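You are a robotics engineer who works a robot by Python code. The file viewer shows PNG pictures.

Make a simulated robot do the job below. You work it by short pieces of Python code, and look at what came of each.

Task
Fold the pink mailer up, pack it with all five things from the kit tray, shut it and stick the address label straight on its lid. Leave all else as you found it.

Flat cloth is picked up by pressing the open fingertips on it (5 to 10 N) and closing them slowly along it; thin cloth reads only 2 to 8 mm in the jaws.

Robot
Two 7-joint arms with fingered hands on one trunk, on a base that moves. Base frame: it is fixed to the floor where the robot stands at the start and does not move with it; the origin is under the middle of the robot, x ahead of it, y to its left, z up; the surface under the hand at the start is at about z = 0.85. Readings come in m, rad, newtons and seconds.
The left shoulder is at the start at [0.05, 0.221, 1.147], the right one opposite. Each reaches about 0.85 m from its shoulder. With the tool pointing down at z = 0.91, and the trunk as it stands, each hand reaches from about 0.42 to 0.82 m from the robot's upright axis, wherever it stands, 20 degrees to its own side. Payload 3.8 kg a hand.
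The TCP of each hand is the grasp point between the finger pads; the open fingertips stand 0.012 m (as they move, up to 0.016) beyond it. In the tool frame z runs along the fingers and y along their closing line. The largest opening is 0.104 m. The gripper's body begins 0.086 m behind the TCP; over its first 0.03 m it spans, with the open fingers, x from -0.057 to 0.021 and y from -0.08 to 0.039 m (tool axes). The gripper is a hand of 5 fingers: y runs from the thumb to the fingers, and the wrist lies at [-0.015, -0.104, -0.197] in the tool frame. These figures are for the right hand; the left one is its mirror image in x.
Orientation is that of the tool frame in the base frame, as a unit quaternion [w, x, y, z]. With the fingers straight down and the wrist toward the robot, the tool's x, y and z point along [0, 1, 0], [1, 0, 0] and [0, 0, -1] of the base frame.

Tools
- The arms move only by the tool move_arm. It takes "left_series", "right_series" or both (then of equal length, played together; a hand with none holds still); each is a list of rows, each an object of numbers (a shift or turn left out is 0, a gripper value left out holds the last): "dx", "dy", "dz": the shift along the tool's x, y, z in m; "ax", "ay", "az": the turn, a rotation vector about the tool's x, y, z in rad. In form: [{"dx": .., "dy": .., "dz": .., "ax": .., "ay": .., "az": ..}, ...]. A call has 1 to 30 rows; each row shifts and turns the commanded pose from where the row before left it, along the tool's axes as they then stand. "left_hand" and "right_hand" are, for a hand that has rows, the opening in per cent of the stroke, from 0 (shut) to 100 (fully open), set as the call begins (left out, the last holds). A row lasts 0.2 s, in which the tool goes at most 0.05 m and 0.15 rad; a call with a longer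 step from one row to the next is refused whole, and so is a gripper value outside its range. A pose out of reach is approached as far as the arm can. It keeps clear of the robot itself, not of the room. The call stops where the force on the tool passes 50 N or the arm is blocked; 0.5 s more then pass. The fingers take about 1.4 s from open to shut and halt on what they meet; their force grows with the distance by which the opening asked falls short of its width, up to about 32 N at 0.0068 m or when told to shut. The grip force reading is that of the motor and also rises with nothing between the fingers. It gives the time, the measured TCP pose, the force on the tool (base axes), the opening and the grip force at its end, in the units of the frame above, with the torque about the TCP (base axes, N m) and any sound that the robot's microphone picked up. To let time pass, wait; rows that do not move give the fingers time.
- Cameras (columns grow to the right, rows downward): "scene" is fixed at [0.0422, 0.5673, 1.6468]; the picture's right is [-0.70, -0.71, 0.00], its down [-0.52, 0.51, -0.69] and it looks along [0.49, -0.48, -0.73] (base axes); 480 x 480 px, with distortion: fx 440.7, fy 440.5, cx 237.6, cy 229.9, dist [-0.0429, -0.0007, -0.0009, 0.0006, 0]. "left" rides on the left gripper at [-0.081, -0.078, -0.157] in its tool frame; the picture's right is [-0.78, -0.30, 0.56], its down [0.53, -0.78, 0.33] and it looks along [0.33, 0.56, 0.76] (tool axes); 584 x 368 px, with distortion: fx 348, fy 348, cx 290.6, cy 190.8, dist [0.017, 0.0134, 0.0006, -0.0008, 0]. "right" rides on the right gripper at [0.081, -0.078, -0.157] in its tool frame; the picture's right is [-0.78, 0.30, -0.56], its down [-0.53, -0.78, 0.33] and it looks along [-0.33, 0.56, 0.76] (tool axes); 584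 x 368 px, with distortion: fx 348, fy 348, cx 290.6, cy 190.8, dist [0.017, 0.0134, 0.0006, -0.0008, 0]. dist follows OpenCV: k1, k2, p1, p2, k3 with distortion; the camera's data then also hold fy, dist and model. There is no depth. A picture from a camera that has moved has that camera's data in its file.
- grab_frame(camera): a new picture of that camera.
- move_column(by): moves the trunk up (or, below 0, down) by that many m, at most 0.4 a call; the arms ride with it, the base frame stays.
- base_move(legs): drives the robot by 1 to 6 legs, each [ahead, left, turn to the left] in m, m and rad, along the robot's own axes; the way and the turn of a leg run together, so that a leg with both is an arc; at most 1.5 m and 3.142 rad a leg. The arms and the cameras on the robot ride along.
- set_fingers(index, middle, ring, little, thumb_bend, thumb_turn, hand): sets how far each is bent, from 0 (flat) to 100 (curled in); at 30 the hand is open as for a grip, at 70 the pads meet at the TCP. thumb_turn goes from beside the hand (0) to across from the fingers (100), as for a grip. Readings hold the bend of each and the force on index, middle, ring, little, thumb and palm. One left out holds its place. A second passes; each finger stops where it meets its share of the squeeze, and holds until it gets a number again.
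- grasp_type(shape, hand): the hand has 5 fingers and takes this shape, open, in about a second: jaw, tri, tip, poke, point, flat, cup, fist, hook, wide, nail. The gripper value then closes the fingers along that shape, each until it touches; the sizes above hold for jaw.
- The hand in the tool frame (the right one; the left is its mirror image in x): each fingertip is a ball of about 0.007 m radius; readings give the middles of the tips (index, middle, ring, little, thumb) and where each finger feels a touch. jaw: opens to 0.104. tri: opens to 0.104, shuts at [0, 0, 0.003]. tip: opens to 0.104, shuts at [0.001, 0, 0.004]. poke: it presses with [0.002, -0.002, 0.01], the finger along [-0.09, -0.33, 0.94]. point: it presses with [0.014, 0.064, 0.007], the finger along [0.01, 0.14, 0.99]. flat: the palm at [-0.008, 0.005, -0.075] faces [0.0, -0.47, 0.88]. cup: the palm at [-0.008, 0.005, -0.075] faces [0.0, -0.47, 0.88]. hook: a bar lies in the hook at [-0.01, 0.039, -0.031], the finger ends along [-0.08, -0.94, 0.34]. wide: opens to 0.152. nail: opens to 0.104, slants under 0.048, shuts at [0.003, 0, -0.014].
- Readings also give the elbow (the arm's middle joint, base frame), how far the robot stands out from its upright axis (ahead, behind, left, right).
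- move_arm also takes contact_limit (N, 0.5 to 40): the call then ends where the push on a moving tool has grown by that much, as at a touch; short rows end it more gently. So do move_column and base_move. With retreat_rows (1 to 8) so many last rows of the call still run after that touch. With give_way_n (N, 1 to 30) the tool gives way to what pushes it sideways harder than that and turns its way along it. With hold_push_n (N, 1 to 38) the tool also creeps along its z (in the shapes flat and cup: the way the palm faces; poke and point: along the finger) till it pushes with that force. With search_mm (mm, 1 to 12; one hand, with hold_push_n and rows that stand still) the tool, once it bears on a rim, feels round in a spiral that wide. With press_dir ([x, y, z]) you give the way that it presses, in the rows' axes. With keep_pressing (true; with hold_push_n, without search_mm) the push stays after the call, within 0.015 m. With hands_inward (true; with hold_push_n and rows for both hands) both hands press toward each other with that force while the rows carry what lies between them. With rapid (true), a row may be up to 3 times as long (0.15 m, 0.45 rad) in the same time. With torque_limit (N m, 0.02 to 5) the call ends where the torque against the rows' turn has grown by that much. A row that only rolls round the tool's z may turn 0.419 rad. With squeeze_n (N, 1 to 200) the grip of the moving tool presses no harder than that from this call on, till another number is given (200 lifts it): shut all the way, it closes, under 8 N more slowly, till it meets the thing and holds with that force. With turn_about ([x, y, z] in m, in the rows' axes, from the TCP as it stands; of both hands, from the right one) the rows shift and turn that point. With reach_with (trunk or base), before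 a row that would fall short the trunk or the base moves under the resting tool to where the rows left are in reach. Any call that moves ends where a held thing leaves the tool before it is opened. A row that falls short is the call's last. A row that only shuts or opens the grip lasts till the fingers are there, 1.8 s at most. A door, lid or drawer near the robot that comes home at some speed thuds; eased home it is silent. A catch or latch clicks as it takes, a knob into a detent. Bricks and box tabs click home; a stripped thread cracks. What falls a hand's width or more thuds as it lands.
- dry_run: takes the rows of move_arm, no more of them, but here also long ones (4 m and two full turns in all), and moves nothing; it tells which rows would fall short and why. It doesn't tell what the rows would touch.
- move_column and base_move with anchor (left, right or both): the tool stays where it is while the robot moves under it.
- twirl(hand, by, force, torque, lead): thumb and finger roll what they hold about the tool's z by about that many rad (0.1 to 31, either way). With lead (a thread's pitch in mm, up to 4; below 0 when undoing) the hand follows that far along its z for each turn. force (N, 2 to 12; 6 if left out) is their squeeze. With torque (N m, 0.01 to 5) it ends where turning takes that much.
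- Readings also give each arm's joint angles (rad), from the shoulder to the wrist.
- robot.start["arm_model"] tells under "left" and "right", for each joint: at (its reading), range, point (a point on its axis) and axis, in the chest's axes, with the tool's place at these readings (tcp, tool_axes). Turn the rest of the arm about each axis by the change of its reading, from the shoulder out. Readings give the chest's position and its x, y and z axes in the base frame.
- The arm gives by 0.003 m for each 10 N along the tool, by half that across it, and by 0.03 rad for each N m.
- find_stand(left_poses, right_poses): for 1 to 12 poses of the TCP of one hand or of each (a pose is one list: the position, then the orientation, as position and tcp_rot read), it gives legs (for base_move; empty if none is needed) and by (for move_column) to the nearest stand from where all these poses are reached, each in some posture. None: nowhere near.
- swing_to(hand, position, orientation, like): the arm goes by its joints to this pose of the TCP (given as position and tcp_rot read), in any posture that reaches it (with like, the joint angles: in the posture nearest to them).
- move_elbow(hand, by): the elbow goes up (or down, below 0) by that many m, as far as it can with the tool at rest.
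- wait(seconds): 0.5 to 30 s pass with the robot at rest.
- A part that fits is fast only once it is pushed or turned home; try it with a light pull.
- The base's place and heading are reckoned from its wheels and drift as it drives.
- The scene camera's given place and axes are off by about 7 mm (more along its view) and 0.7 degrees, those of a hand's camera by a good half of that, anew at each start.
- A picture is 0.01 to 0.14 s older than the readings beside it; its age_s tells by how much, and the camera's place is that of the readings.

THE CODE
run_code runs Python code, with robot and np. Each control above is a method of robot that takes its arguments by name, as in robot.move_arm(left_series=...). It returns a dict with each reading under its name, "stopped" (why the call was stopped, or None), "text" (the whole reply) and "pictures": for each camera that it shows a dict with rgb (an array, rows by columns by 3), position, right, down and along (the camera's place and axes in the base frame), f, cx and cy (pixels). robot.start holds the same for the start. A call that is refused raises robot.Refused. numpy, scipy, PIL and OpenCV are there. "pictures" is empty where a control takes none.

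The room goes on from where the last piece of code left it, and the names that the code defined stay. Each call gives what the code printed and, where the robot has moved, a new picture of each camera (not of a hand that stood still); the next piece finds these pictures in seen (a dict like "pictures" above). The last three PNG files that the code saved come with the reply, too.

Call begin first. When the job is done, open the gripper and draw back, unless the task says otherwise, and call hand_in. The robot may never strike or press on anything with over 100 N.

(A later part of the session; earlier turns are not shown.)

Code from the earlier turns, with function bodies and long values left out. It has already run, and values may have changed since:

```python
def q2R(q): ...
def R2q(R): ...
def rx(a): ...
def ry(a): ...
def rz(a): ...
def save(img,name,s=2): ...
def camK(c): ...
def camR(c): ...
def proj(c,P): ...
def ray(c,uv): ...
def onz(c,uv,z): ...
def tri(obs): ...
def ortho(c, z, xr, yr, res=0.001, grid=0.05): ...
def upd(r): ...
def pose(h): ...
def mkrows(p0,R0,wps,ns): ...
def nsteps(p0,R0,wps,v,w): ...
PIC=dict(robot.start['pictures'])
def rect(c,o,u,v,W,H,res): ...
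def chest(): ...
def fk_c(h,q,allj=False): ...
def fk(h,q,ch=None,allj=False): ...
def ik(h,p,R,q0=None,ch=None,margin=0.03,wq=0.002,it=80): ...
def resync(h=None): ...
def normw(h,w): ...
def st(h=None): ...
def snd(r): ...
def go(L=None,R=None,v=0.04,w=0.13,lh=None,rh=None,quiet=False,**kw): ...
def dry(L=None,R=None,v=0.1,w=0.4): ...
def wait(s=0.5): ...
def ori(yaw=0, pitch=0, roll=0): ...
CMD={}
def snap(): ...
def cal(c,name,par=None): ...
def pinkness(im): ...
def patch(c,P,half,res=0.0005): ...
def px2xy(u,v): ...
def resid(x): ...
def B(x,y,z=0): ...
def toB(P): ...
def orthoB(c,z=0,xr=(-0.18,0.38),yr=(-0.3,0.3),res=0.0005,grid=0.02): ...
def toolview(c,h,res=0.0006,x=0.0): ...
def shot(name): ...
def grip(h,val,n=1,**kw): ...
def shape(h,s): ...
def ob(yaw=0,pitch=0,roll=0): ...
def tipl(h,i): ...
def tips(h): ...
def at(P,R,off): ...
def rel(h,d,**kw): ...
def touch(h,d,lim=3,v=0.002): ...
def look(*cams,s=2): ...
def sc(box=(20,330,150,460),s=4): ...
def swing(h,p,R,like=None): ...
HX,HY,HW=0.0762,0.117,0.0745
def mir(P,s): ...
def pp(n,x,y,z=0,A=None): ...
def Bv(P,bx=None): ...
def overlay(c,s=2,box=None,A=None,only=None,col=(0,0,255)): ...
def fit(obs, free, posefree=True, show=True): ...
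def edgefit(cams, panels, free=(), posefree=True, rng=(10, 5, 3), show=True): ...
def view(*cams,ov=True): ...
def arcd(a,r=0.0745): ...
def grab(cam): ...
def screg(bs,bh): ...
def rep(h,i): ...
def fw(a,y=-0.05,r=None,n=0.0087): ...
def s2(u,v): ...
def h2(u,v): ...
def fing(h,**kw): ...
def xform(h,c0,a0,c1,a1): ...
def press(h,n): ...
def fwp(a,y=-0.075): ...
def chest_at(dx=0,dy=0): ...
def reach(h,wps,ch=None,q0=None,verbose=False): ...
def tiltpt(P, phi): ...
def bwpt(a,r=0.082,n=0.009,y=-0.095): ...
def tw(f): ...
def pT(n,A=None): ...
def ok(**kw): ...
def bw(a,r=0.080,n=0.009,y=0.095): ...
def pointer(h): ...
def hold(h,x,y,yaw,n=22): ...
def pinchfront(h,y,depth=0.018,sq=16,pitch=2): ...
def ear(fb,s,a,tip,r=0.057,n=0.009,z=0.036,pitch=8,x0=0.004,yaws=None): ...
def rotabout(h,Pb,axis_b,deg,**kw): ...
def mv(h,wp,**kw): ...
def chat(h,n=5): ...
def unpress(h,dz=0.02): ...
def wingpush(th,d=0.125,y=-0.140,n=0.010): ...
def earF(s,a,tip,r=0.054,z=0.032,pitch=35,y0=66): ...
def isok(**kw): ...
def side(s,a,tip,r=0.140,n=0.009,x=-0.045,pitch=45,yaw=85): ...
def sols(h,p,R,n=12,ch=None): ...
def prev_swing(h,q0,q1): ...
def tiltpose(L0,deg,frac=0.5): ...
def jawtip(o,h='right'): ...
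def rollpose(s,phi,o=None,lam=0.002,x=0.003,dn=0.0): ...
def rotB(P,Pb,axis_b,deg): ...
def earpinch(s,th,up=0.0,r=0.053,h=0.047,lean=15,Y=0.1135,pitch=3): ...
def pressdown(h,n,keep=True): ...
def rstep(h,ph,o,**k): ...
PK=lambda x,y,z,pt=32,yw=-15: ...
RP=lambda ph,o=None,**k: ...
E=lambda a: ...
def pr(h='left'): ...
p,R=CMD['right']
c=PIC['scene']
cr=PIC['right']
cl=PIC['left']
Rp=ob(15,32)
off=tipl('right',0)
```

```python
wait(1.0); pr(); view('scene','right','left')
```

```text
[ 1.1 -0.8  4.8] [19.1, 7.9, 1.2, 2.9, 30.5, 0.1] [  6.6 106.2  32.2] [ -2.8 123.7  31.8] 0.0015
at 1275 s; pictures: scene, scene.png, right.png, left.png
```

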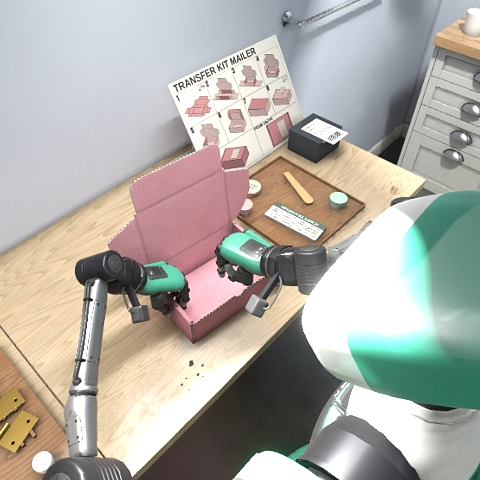

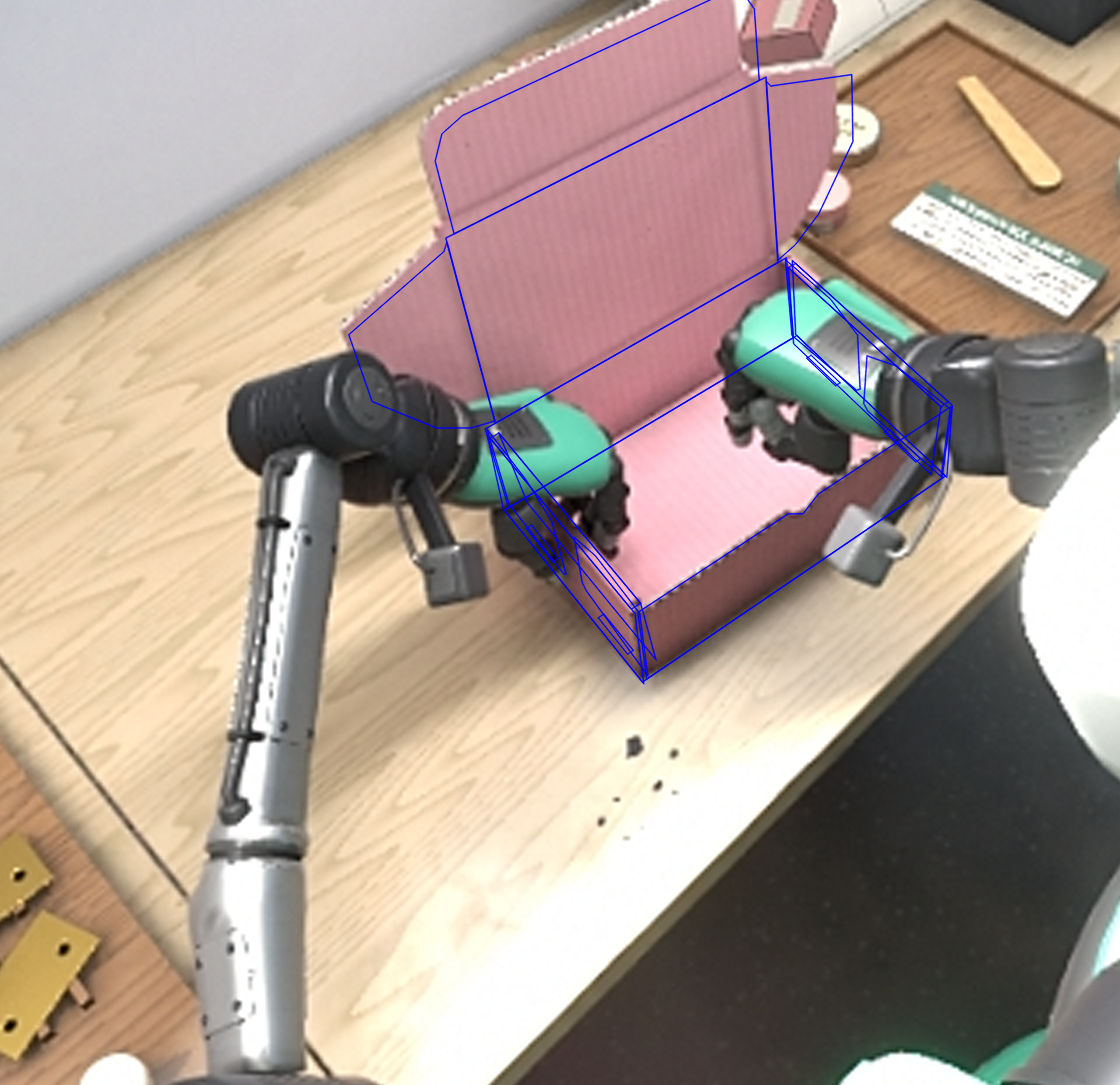

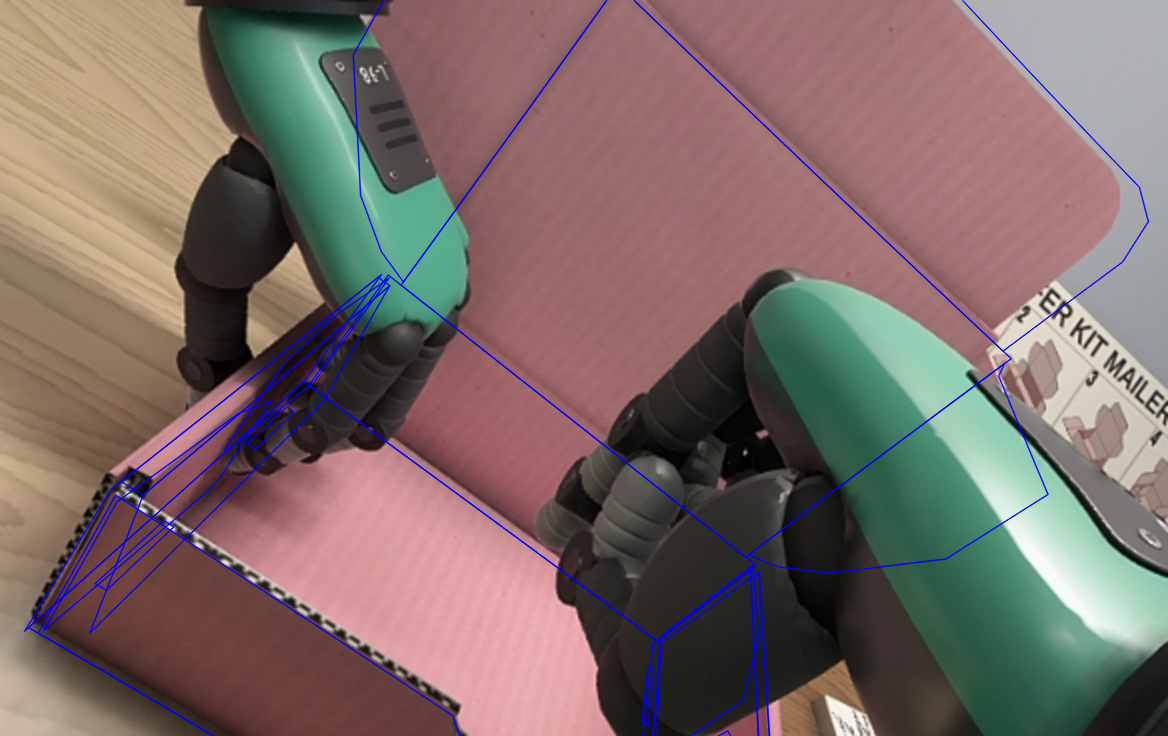

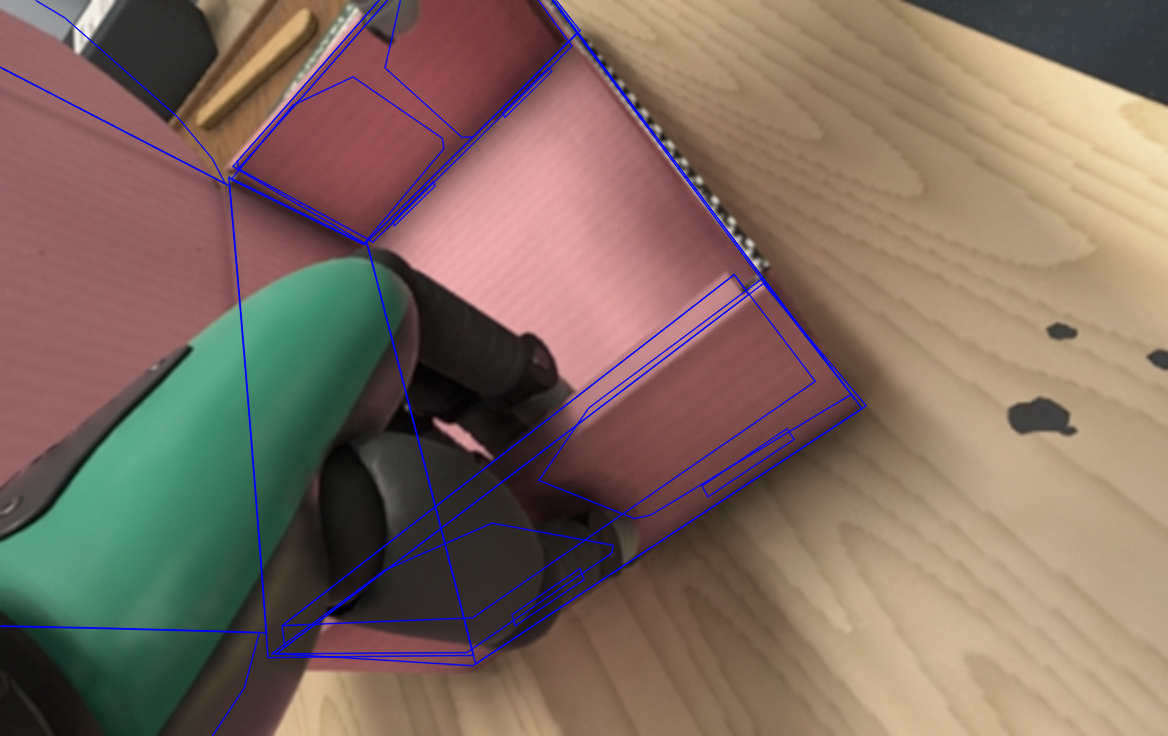

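```python
cr=PIC['right']; cl=PIC['left']
def T2(a,b): 
    r=tri([(cr,*h2(*a)),(cl,*h2(*b))]); return r
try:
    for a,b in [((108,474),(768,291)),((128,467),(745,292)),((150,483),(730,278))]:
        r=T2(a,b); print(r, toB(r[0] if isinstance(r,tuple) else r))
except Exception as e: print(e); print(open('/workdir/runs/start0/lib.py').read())
```

```text
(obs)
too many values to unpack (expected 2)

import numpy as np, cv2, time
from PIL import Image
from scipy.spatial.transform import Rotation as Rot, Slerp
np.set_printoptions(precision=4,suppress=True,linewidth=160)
at 1275 s; pictures: none, as the robot has not moved
```

```python
for a,b in [((108,474),(768,291)),((128,467),(745,292)),((150,483),(730,278))]:
    P,e=tri([(cr,h2(*a)),(cl,h2(*b))]); print(toB(P),e)
Rp=ob(20,30); off=tipl('right',0)
w=[at(B(-0.054,0.1105,0.105),Rp,off)]
print(isok(R=w))
```

```text
[-0.0767  0.1188  0.0772] [2.2744427578206543, 2.382800564680328]
[-0.0733  0.1168  0.0787] [2.126300312959689, 2.2673335067128715]
[-0.0724  0.1107  0.0771] [1.9455189897947163, 2.0485305089212233]
ok
at 1275 s; pictures: scene
```

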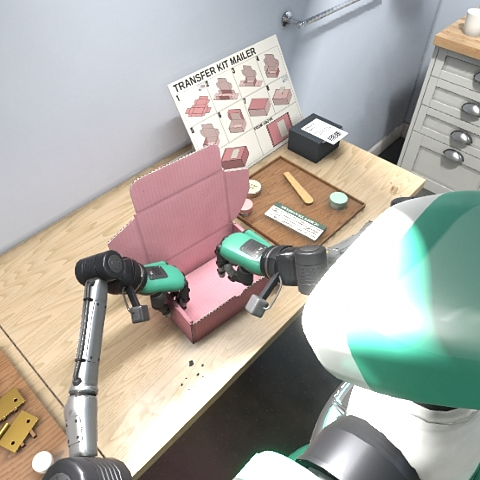

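```python
mv('right',at(B(-0.056,0.1115,0.105),Rp,off),v=0.02,quiet=True)
wait(0.5); print(tips('right')[0],tipl('right',0)); pr()
view('scene','right','left',ov=False)
```

```text
[-0.0573  0.1125  0.1057] [ 0.0029 -0.0004  0.0028]
[-0.7  0.3  4.7] [18.0, 8.7, 1.5, 1.2, 29.5, 0.1] [  7.  105.6  31.4] [ -2.7 122.3  32.5] 0.0021
at 1277 s; pictures: scene, right, scene.png, right.png, left.png
```

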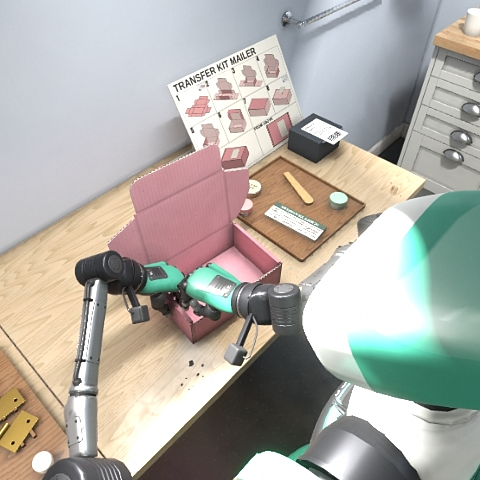

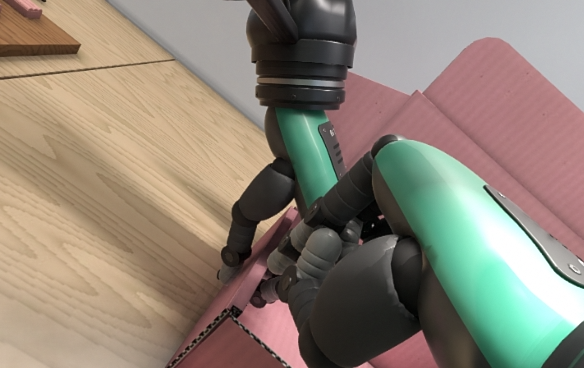

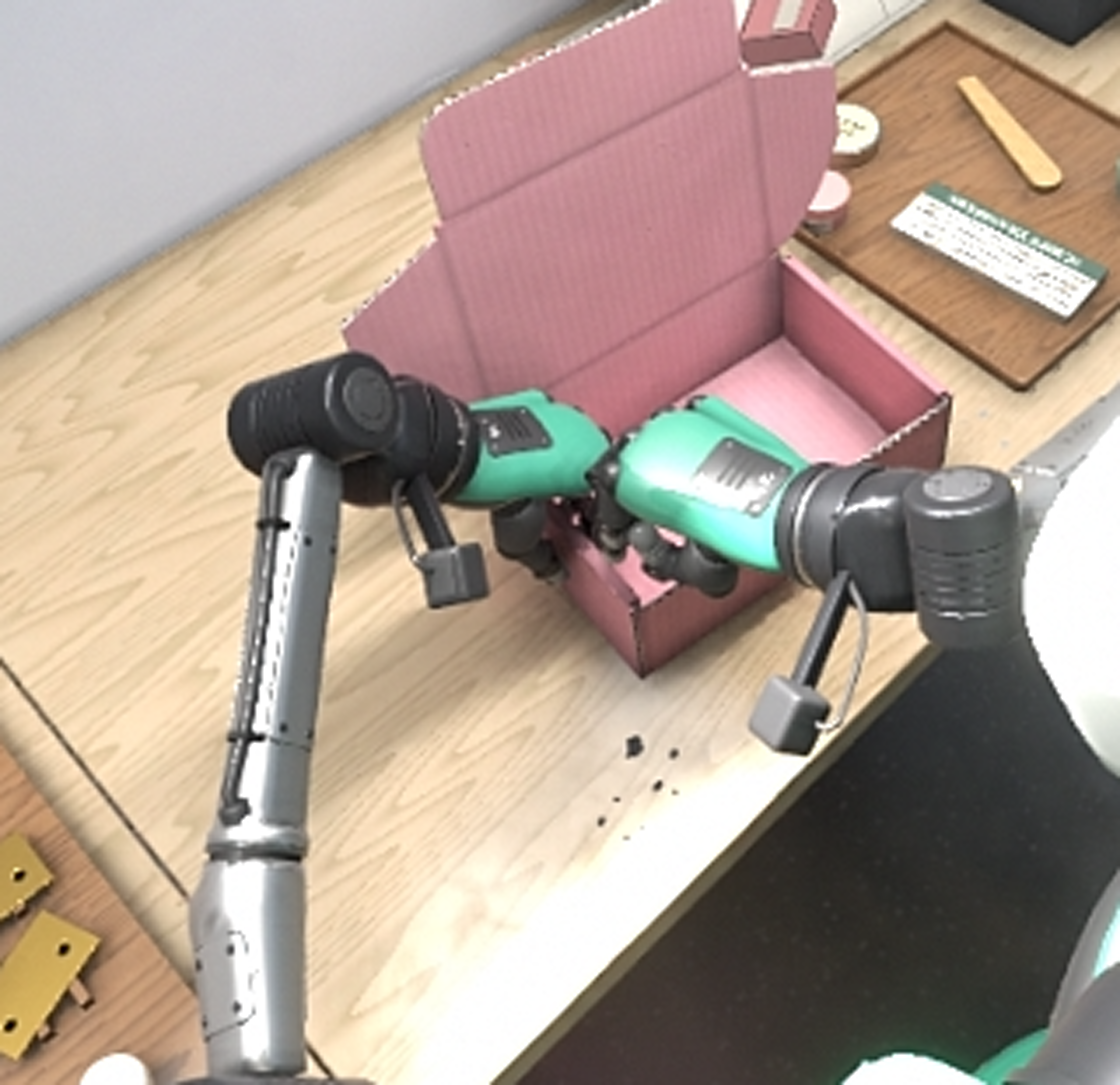

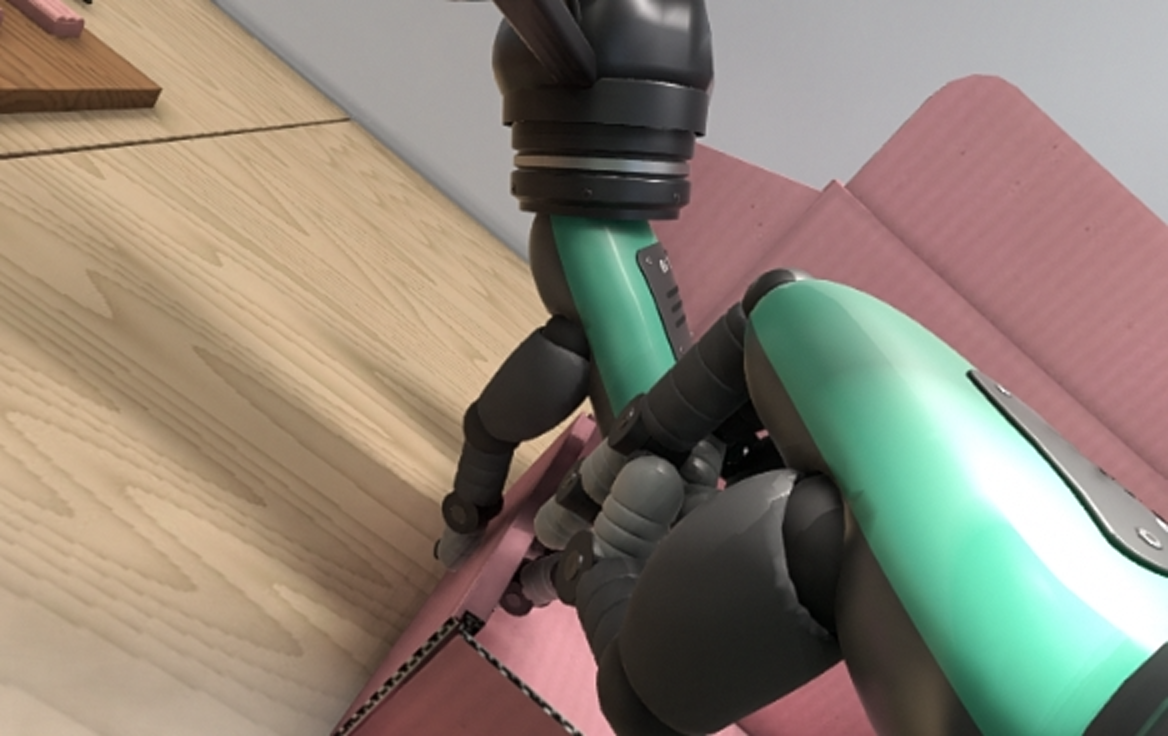

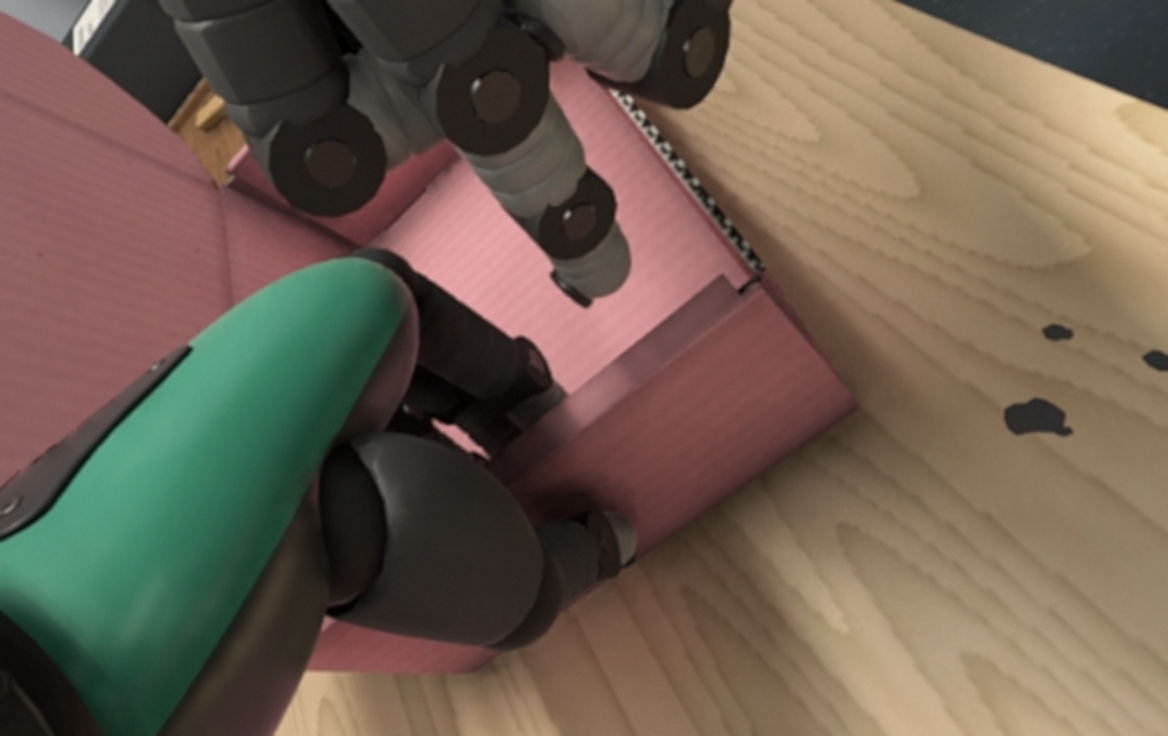

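```python
mv('right',at(B(-0.054,0.111,0.092),Rp,tipl('right',0)),v=0.01,quiet=True)
touch('right',[0,0,-0.012],lim=3); print(tips('right')[0]); pr()
for n in (12,20):
    pressdown('right',n); print(tips('right')[0]); pr()
view('right','left',ov=False)
```

```text
STOPPED: stopped in row 6 (right hand): the force on the tool changed by as muc
 err [0.4 1.2 1.4] 0.5 deg | R p [0.4501 0.3069 0.9365] z [ 0.48  0.12 -0.87] y [0.84 0.2  0.5 ] F [-0.6, 0.4, 1.0] gap 0.0001 ff [1.4, 0.0, 0.0, 0.0, 0.0, 0.0]
[-0.0528  0.1118  0.0813]
[-0.7  0.3  4.7] [17.7, 8.7, 1.5, 1.0, 29.4, 0.1] [  6.7 105.6  31.6] [ -3.  122.3  32.7] 0.0017
  >> heard: click, click, click, click
R p [0.4498 0.3069 0.9361] z [ 0.49  0.13 -0.86] y [0.84 0.2  0.51] F [-2.5, -1.4, 12.5] gap 0.0001 ff [12.6, 0.1, 0.1, 0.1, 0.0, 0.0]
[-0.0514  0.1128  0.082 ]
[ 1.7 -0.   0.5] [17.5, 8.6, 1.4, 2.4, 30.2, 0.0] [  6.5 104.   32.4] [ -3.1 122.2  32.7] 0.0021
R p [0.4486 0.3066 0.936 ] z [ 0.5   0.13 -0.86] y [0.83 0.2  0.52] F [-2.5, -0.2, 18.5] gap 0.0001 ff [18.8, 0.0, 0.0, 0.0, 0.0, 0.0]
[-0.0527  0.1112  0.0812]
[3.4 0.2 0. ] [17.5, 8.6, 1.3, 2.3, 30.0, 0.0] [  6.4 104.   32.4] [ -3.2 122.2  32.7] 0.0021
at 1284 s; pictures: scene, right, right.png, left.png
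```

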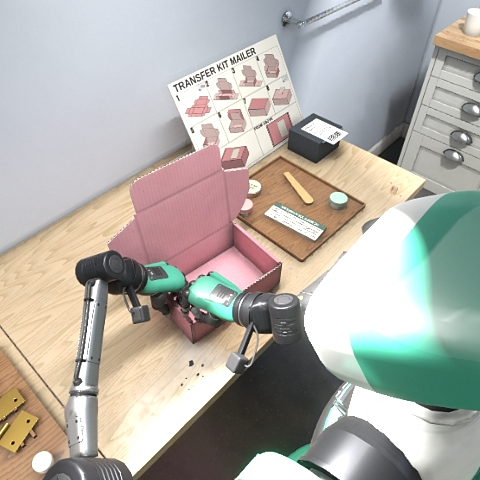

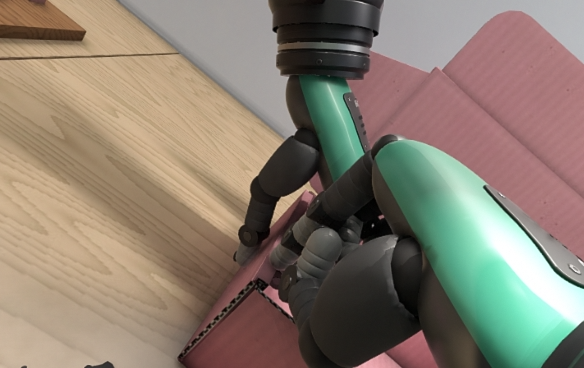

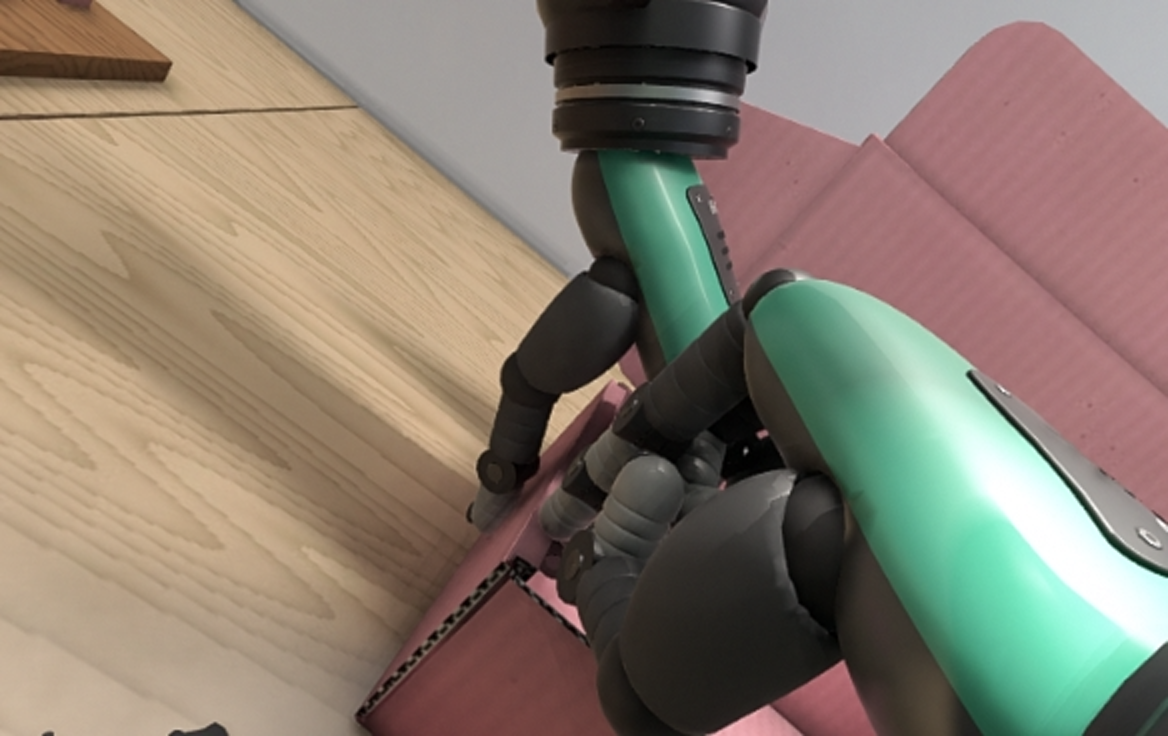

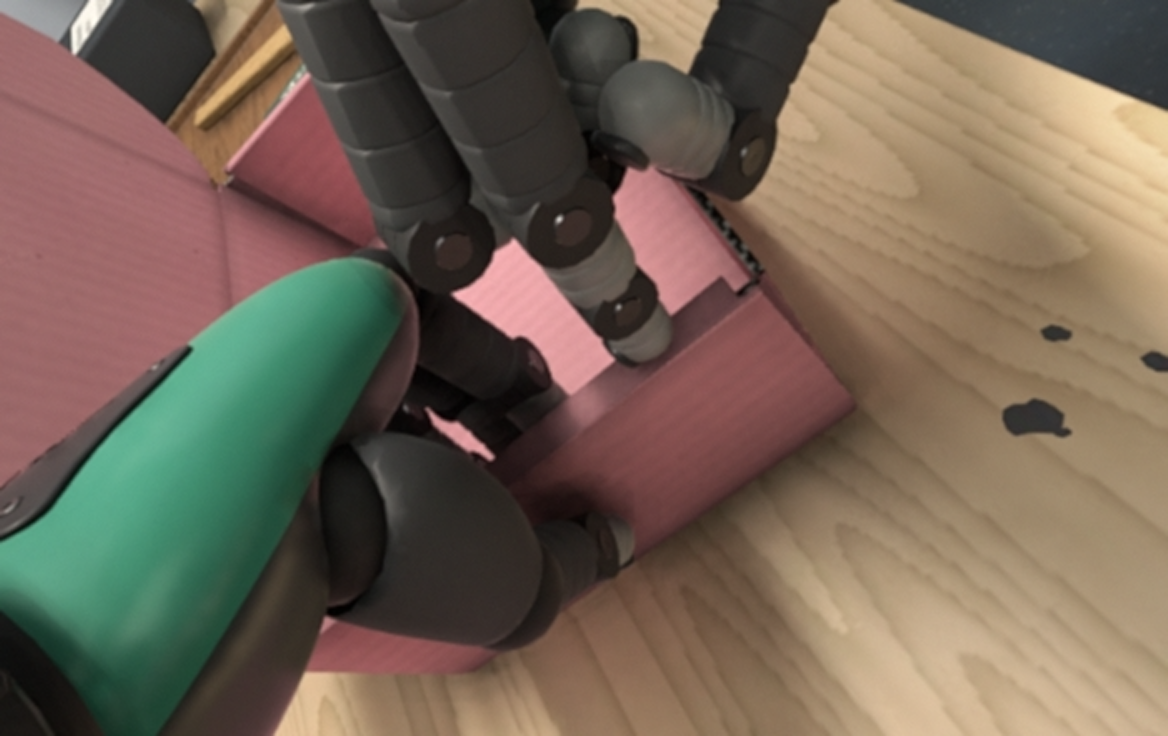

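```python
unpress('right',0.025); pr()
for o in (8,14,20,30):
    grip('left',o,4); wait(0.5); pr()
view('scene','right','left',ov=False)
```

```text
err [  1.4   0.2 -14.6] 1.3 deg | R p [0.45   0.3068 0.9464] z [ 0.48  0.12 -0.87] y [0.84 0.2  0.5 ] F [-0.1, 0.1, -0.3] gap 0.0001 ff [0.0, 0.0, 0.1, 0.0, 0.1, 0.1]
[3.4 0.2 0. ] [17.7, 8.6, 1.2, 2.8, 30.0, 0.1] [  6.6 104.1  32.4] [ -2.9 122.4  32.7] 0.0026
[ 0.1 -0.2 -0. ] [0.3, 0.2, 0.0, 0.1, 0.5, 0.1] [  5.  103.4  31.4] [ -3.9 125.7  32.3] 0.0089
[-0.1 -0.1  0. ] [0.0, 0.1, 0.0, 0.0, 0.1, 0.1] [  5.5 100.1  32.4] [ -3.7 129.3  33.5] 0.013
[ 0.1 -0.2  0.1] [0.1, 0.0, 0.1, 0.1, 0.0, 0.0] [ 4.9 97.3 32.4] [ -4.2 132.5  32.9] 0.019
[-0.1  0.1 -0. ] [0.0, 0.0, 0.0, 0.1, 0.1, 0.0] [ 5.2 90.5 32.6] [ -3.  137.3  33.2] 0.0293
at 1293 s; pictures: scene, right, left, scene.png, right.png, left.png
```

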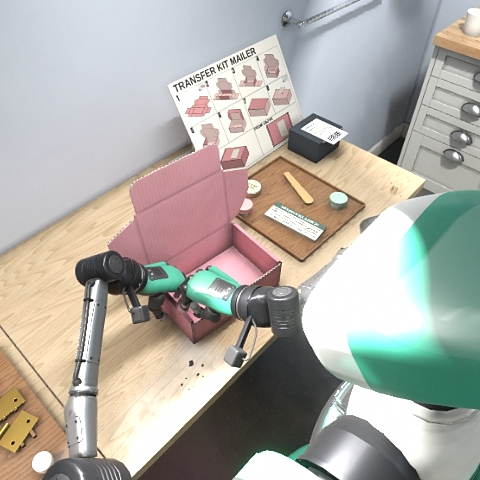

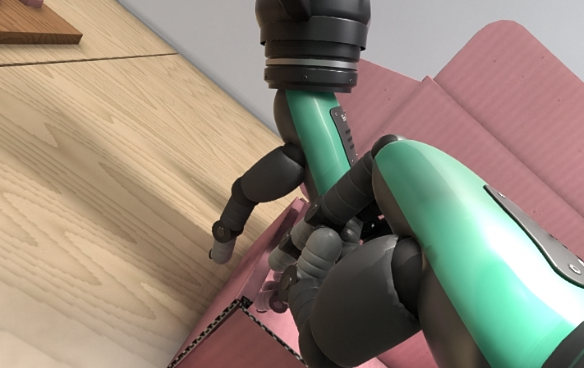

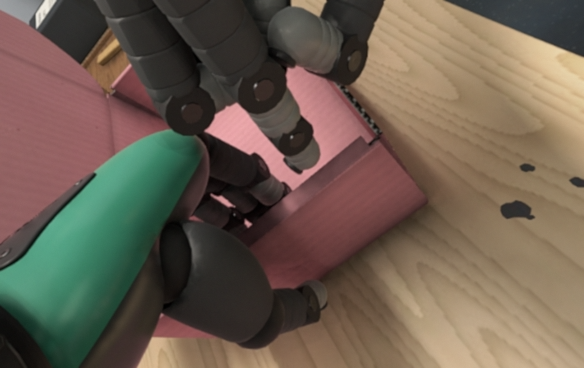

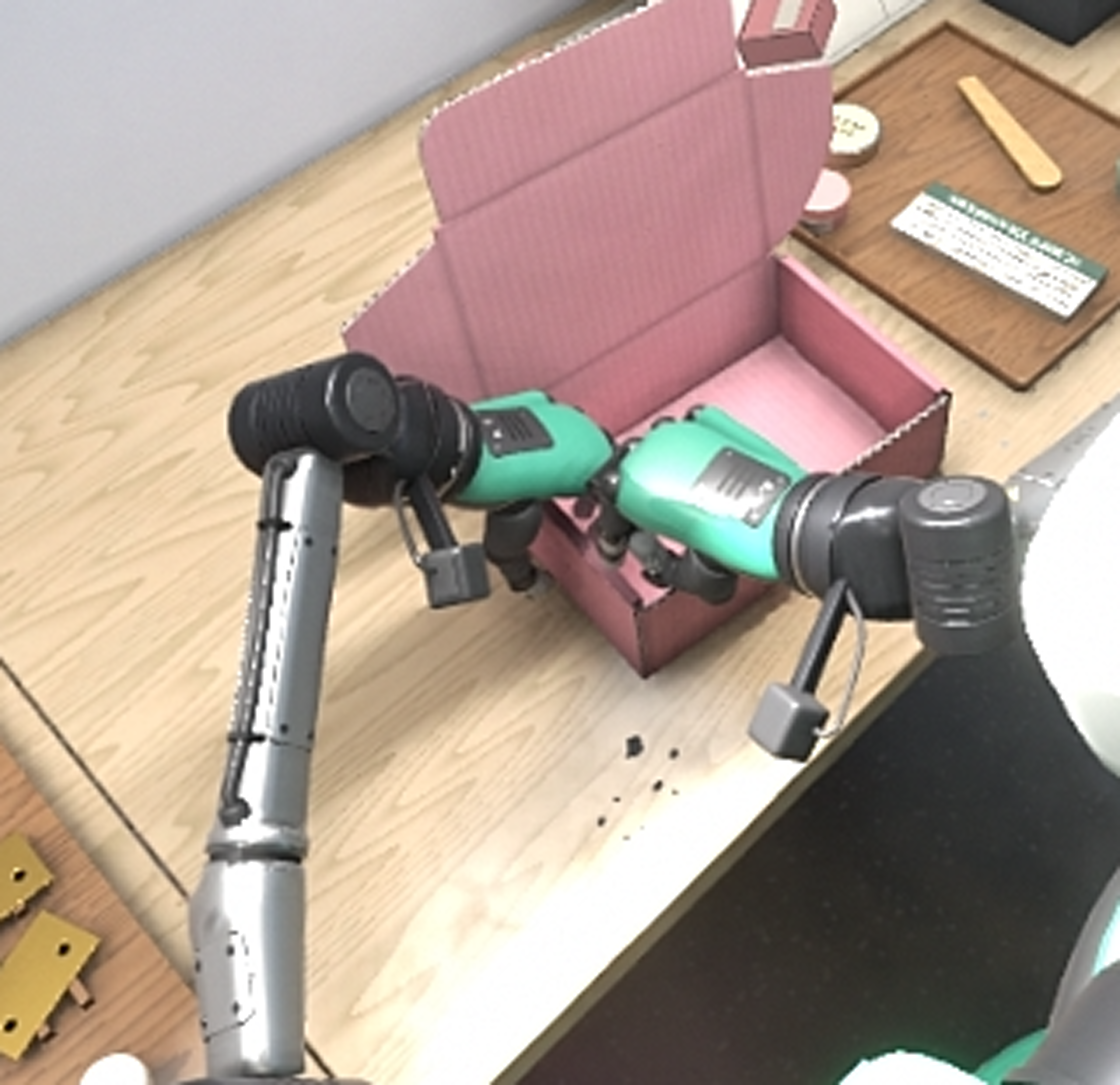

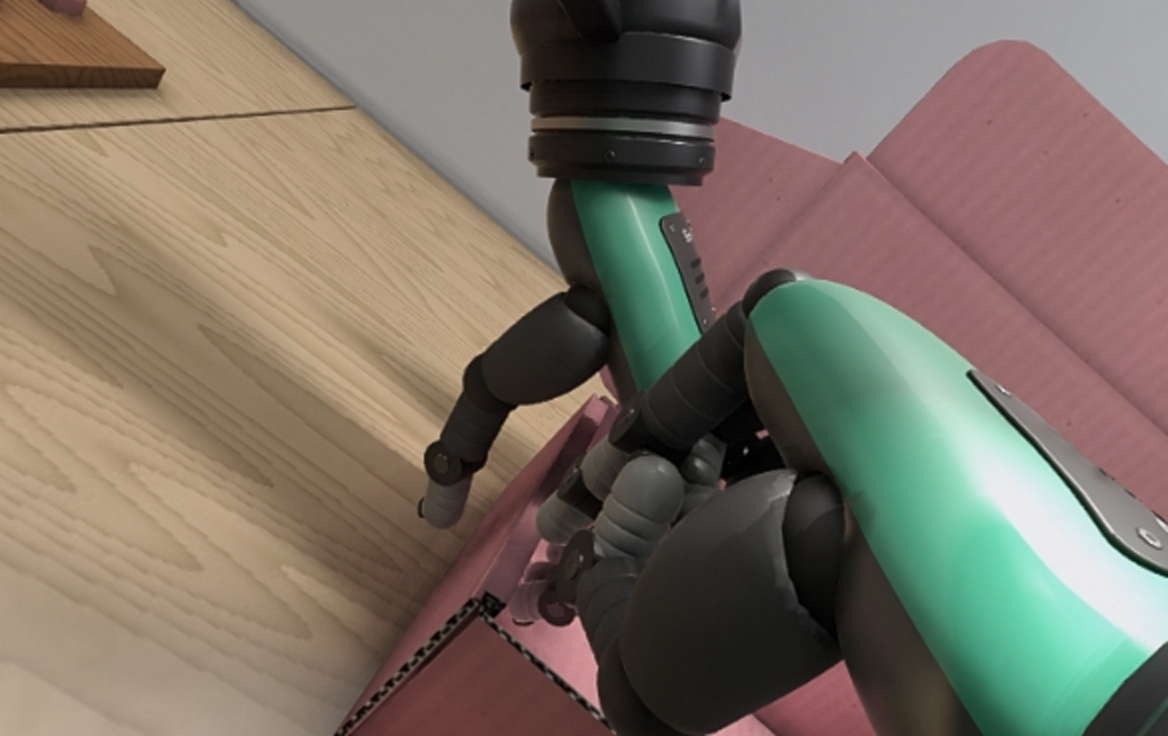

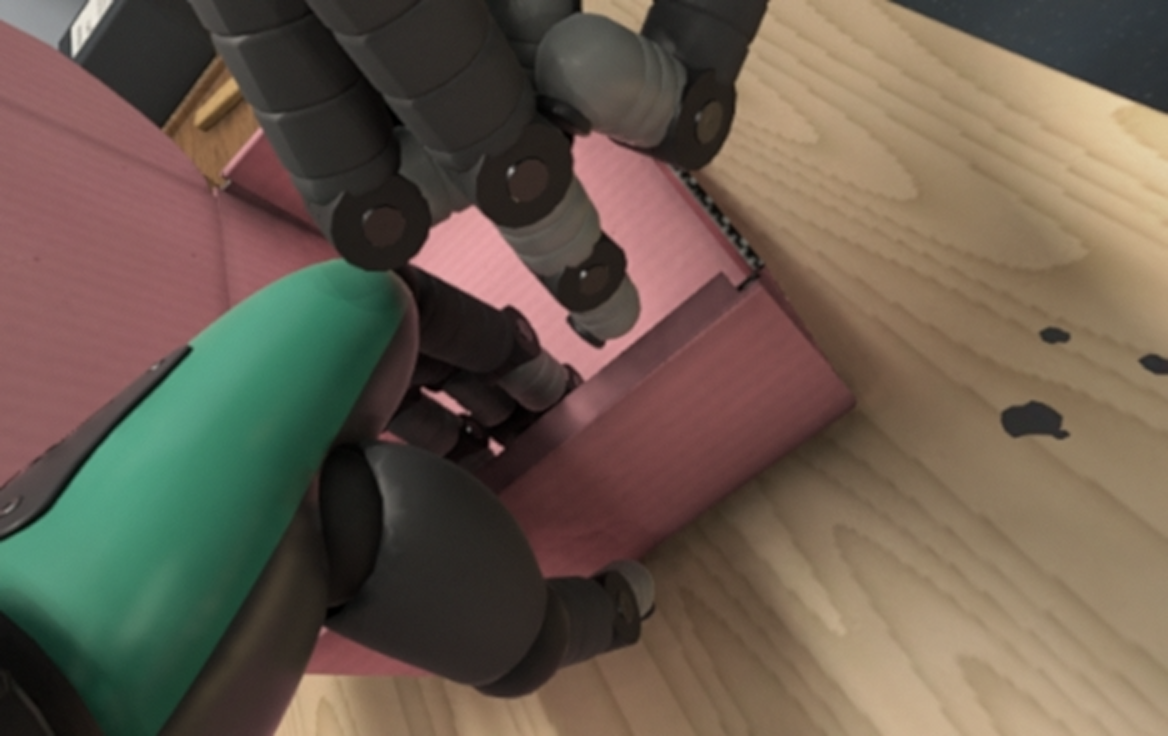

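```python
w=[(B(-0.065,0.105,0.125),ob(20,25)),(B(-0.04,0.0,0.16),ob(5,5))]
print(isok(R=w)); mv('right',w,v=0.025,quiet=True)
resync('left'); rel('left',[-0.004,0,0.03],v=0.01,quiet=True); rel('left',[-0.02,0.0,0.08],v=0.02,quiet=True)
st(); resync()
view('scene','right','left')
```

```text
ok
 err [-0.2 -1.2  4.6] 0.6 deg | R p [0.4521 0.1957 1.0171] z [ 0.09 -0.01 -1.  ] y [ 1.   -0.01  0.09] F [-0.1, 0.6, 0.4] gap 0.0001 ff [0.1, 0.1, 0.0, 0.0, 0.0, 0.0]
L p [0.4767 0.3101 1.0004] z [-0.   -0.01 -1.  ] y [-0.17 -0.99  0.01] F [0.0, -0.3, 0.3] gap 0.0293 ff [0.0, 0.1, 0.0, 0.1, 0.0, 0.1]
R p [0.452  0.1957 1.017 ] z [ 0.09 -0.01 -1.  ] y [ 1.   -0.01  0.09] F [-0.5, -0.6, 0.0] gap 0.0001 ff [0.0, 0.0, 0.0, 0.1, 0.0, 0.0]
at 1297 s; pictures: scene, right, left, scene.png, right.png, left.png
```

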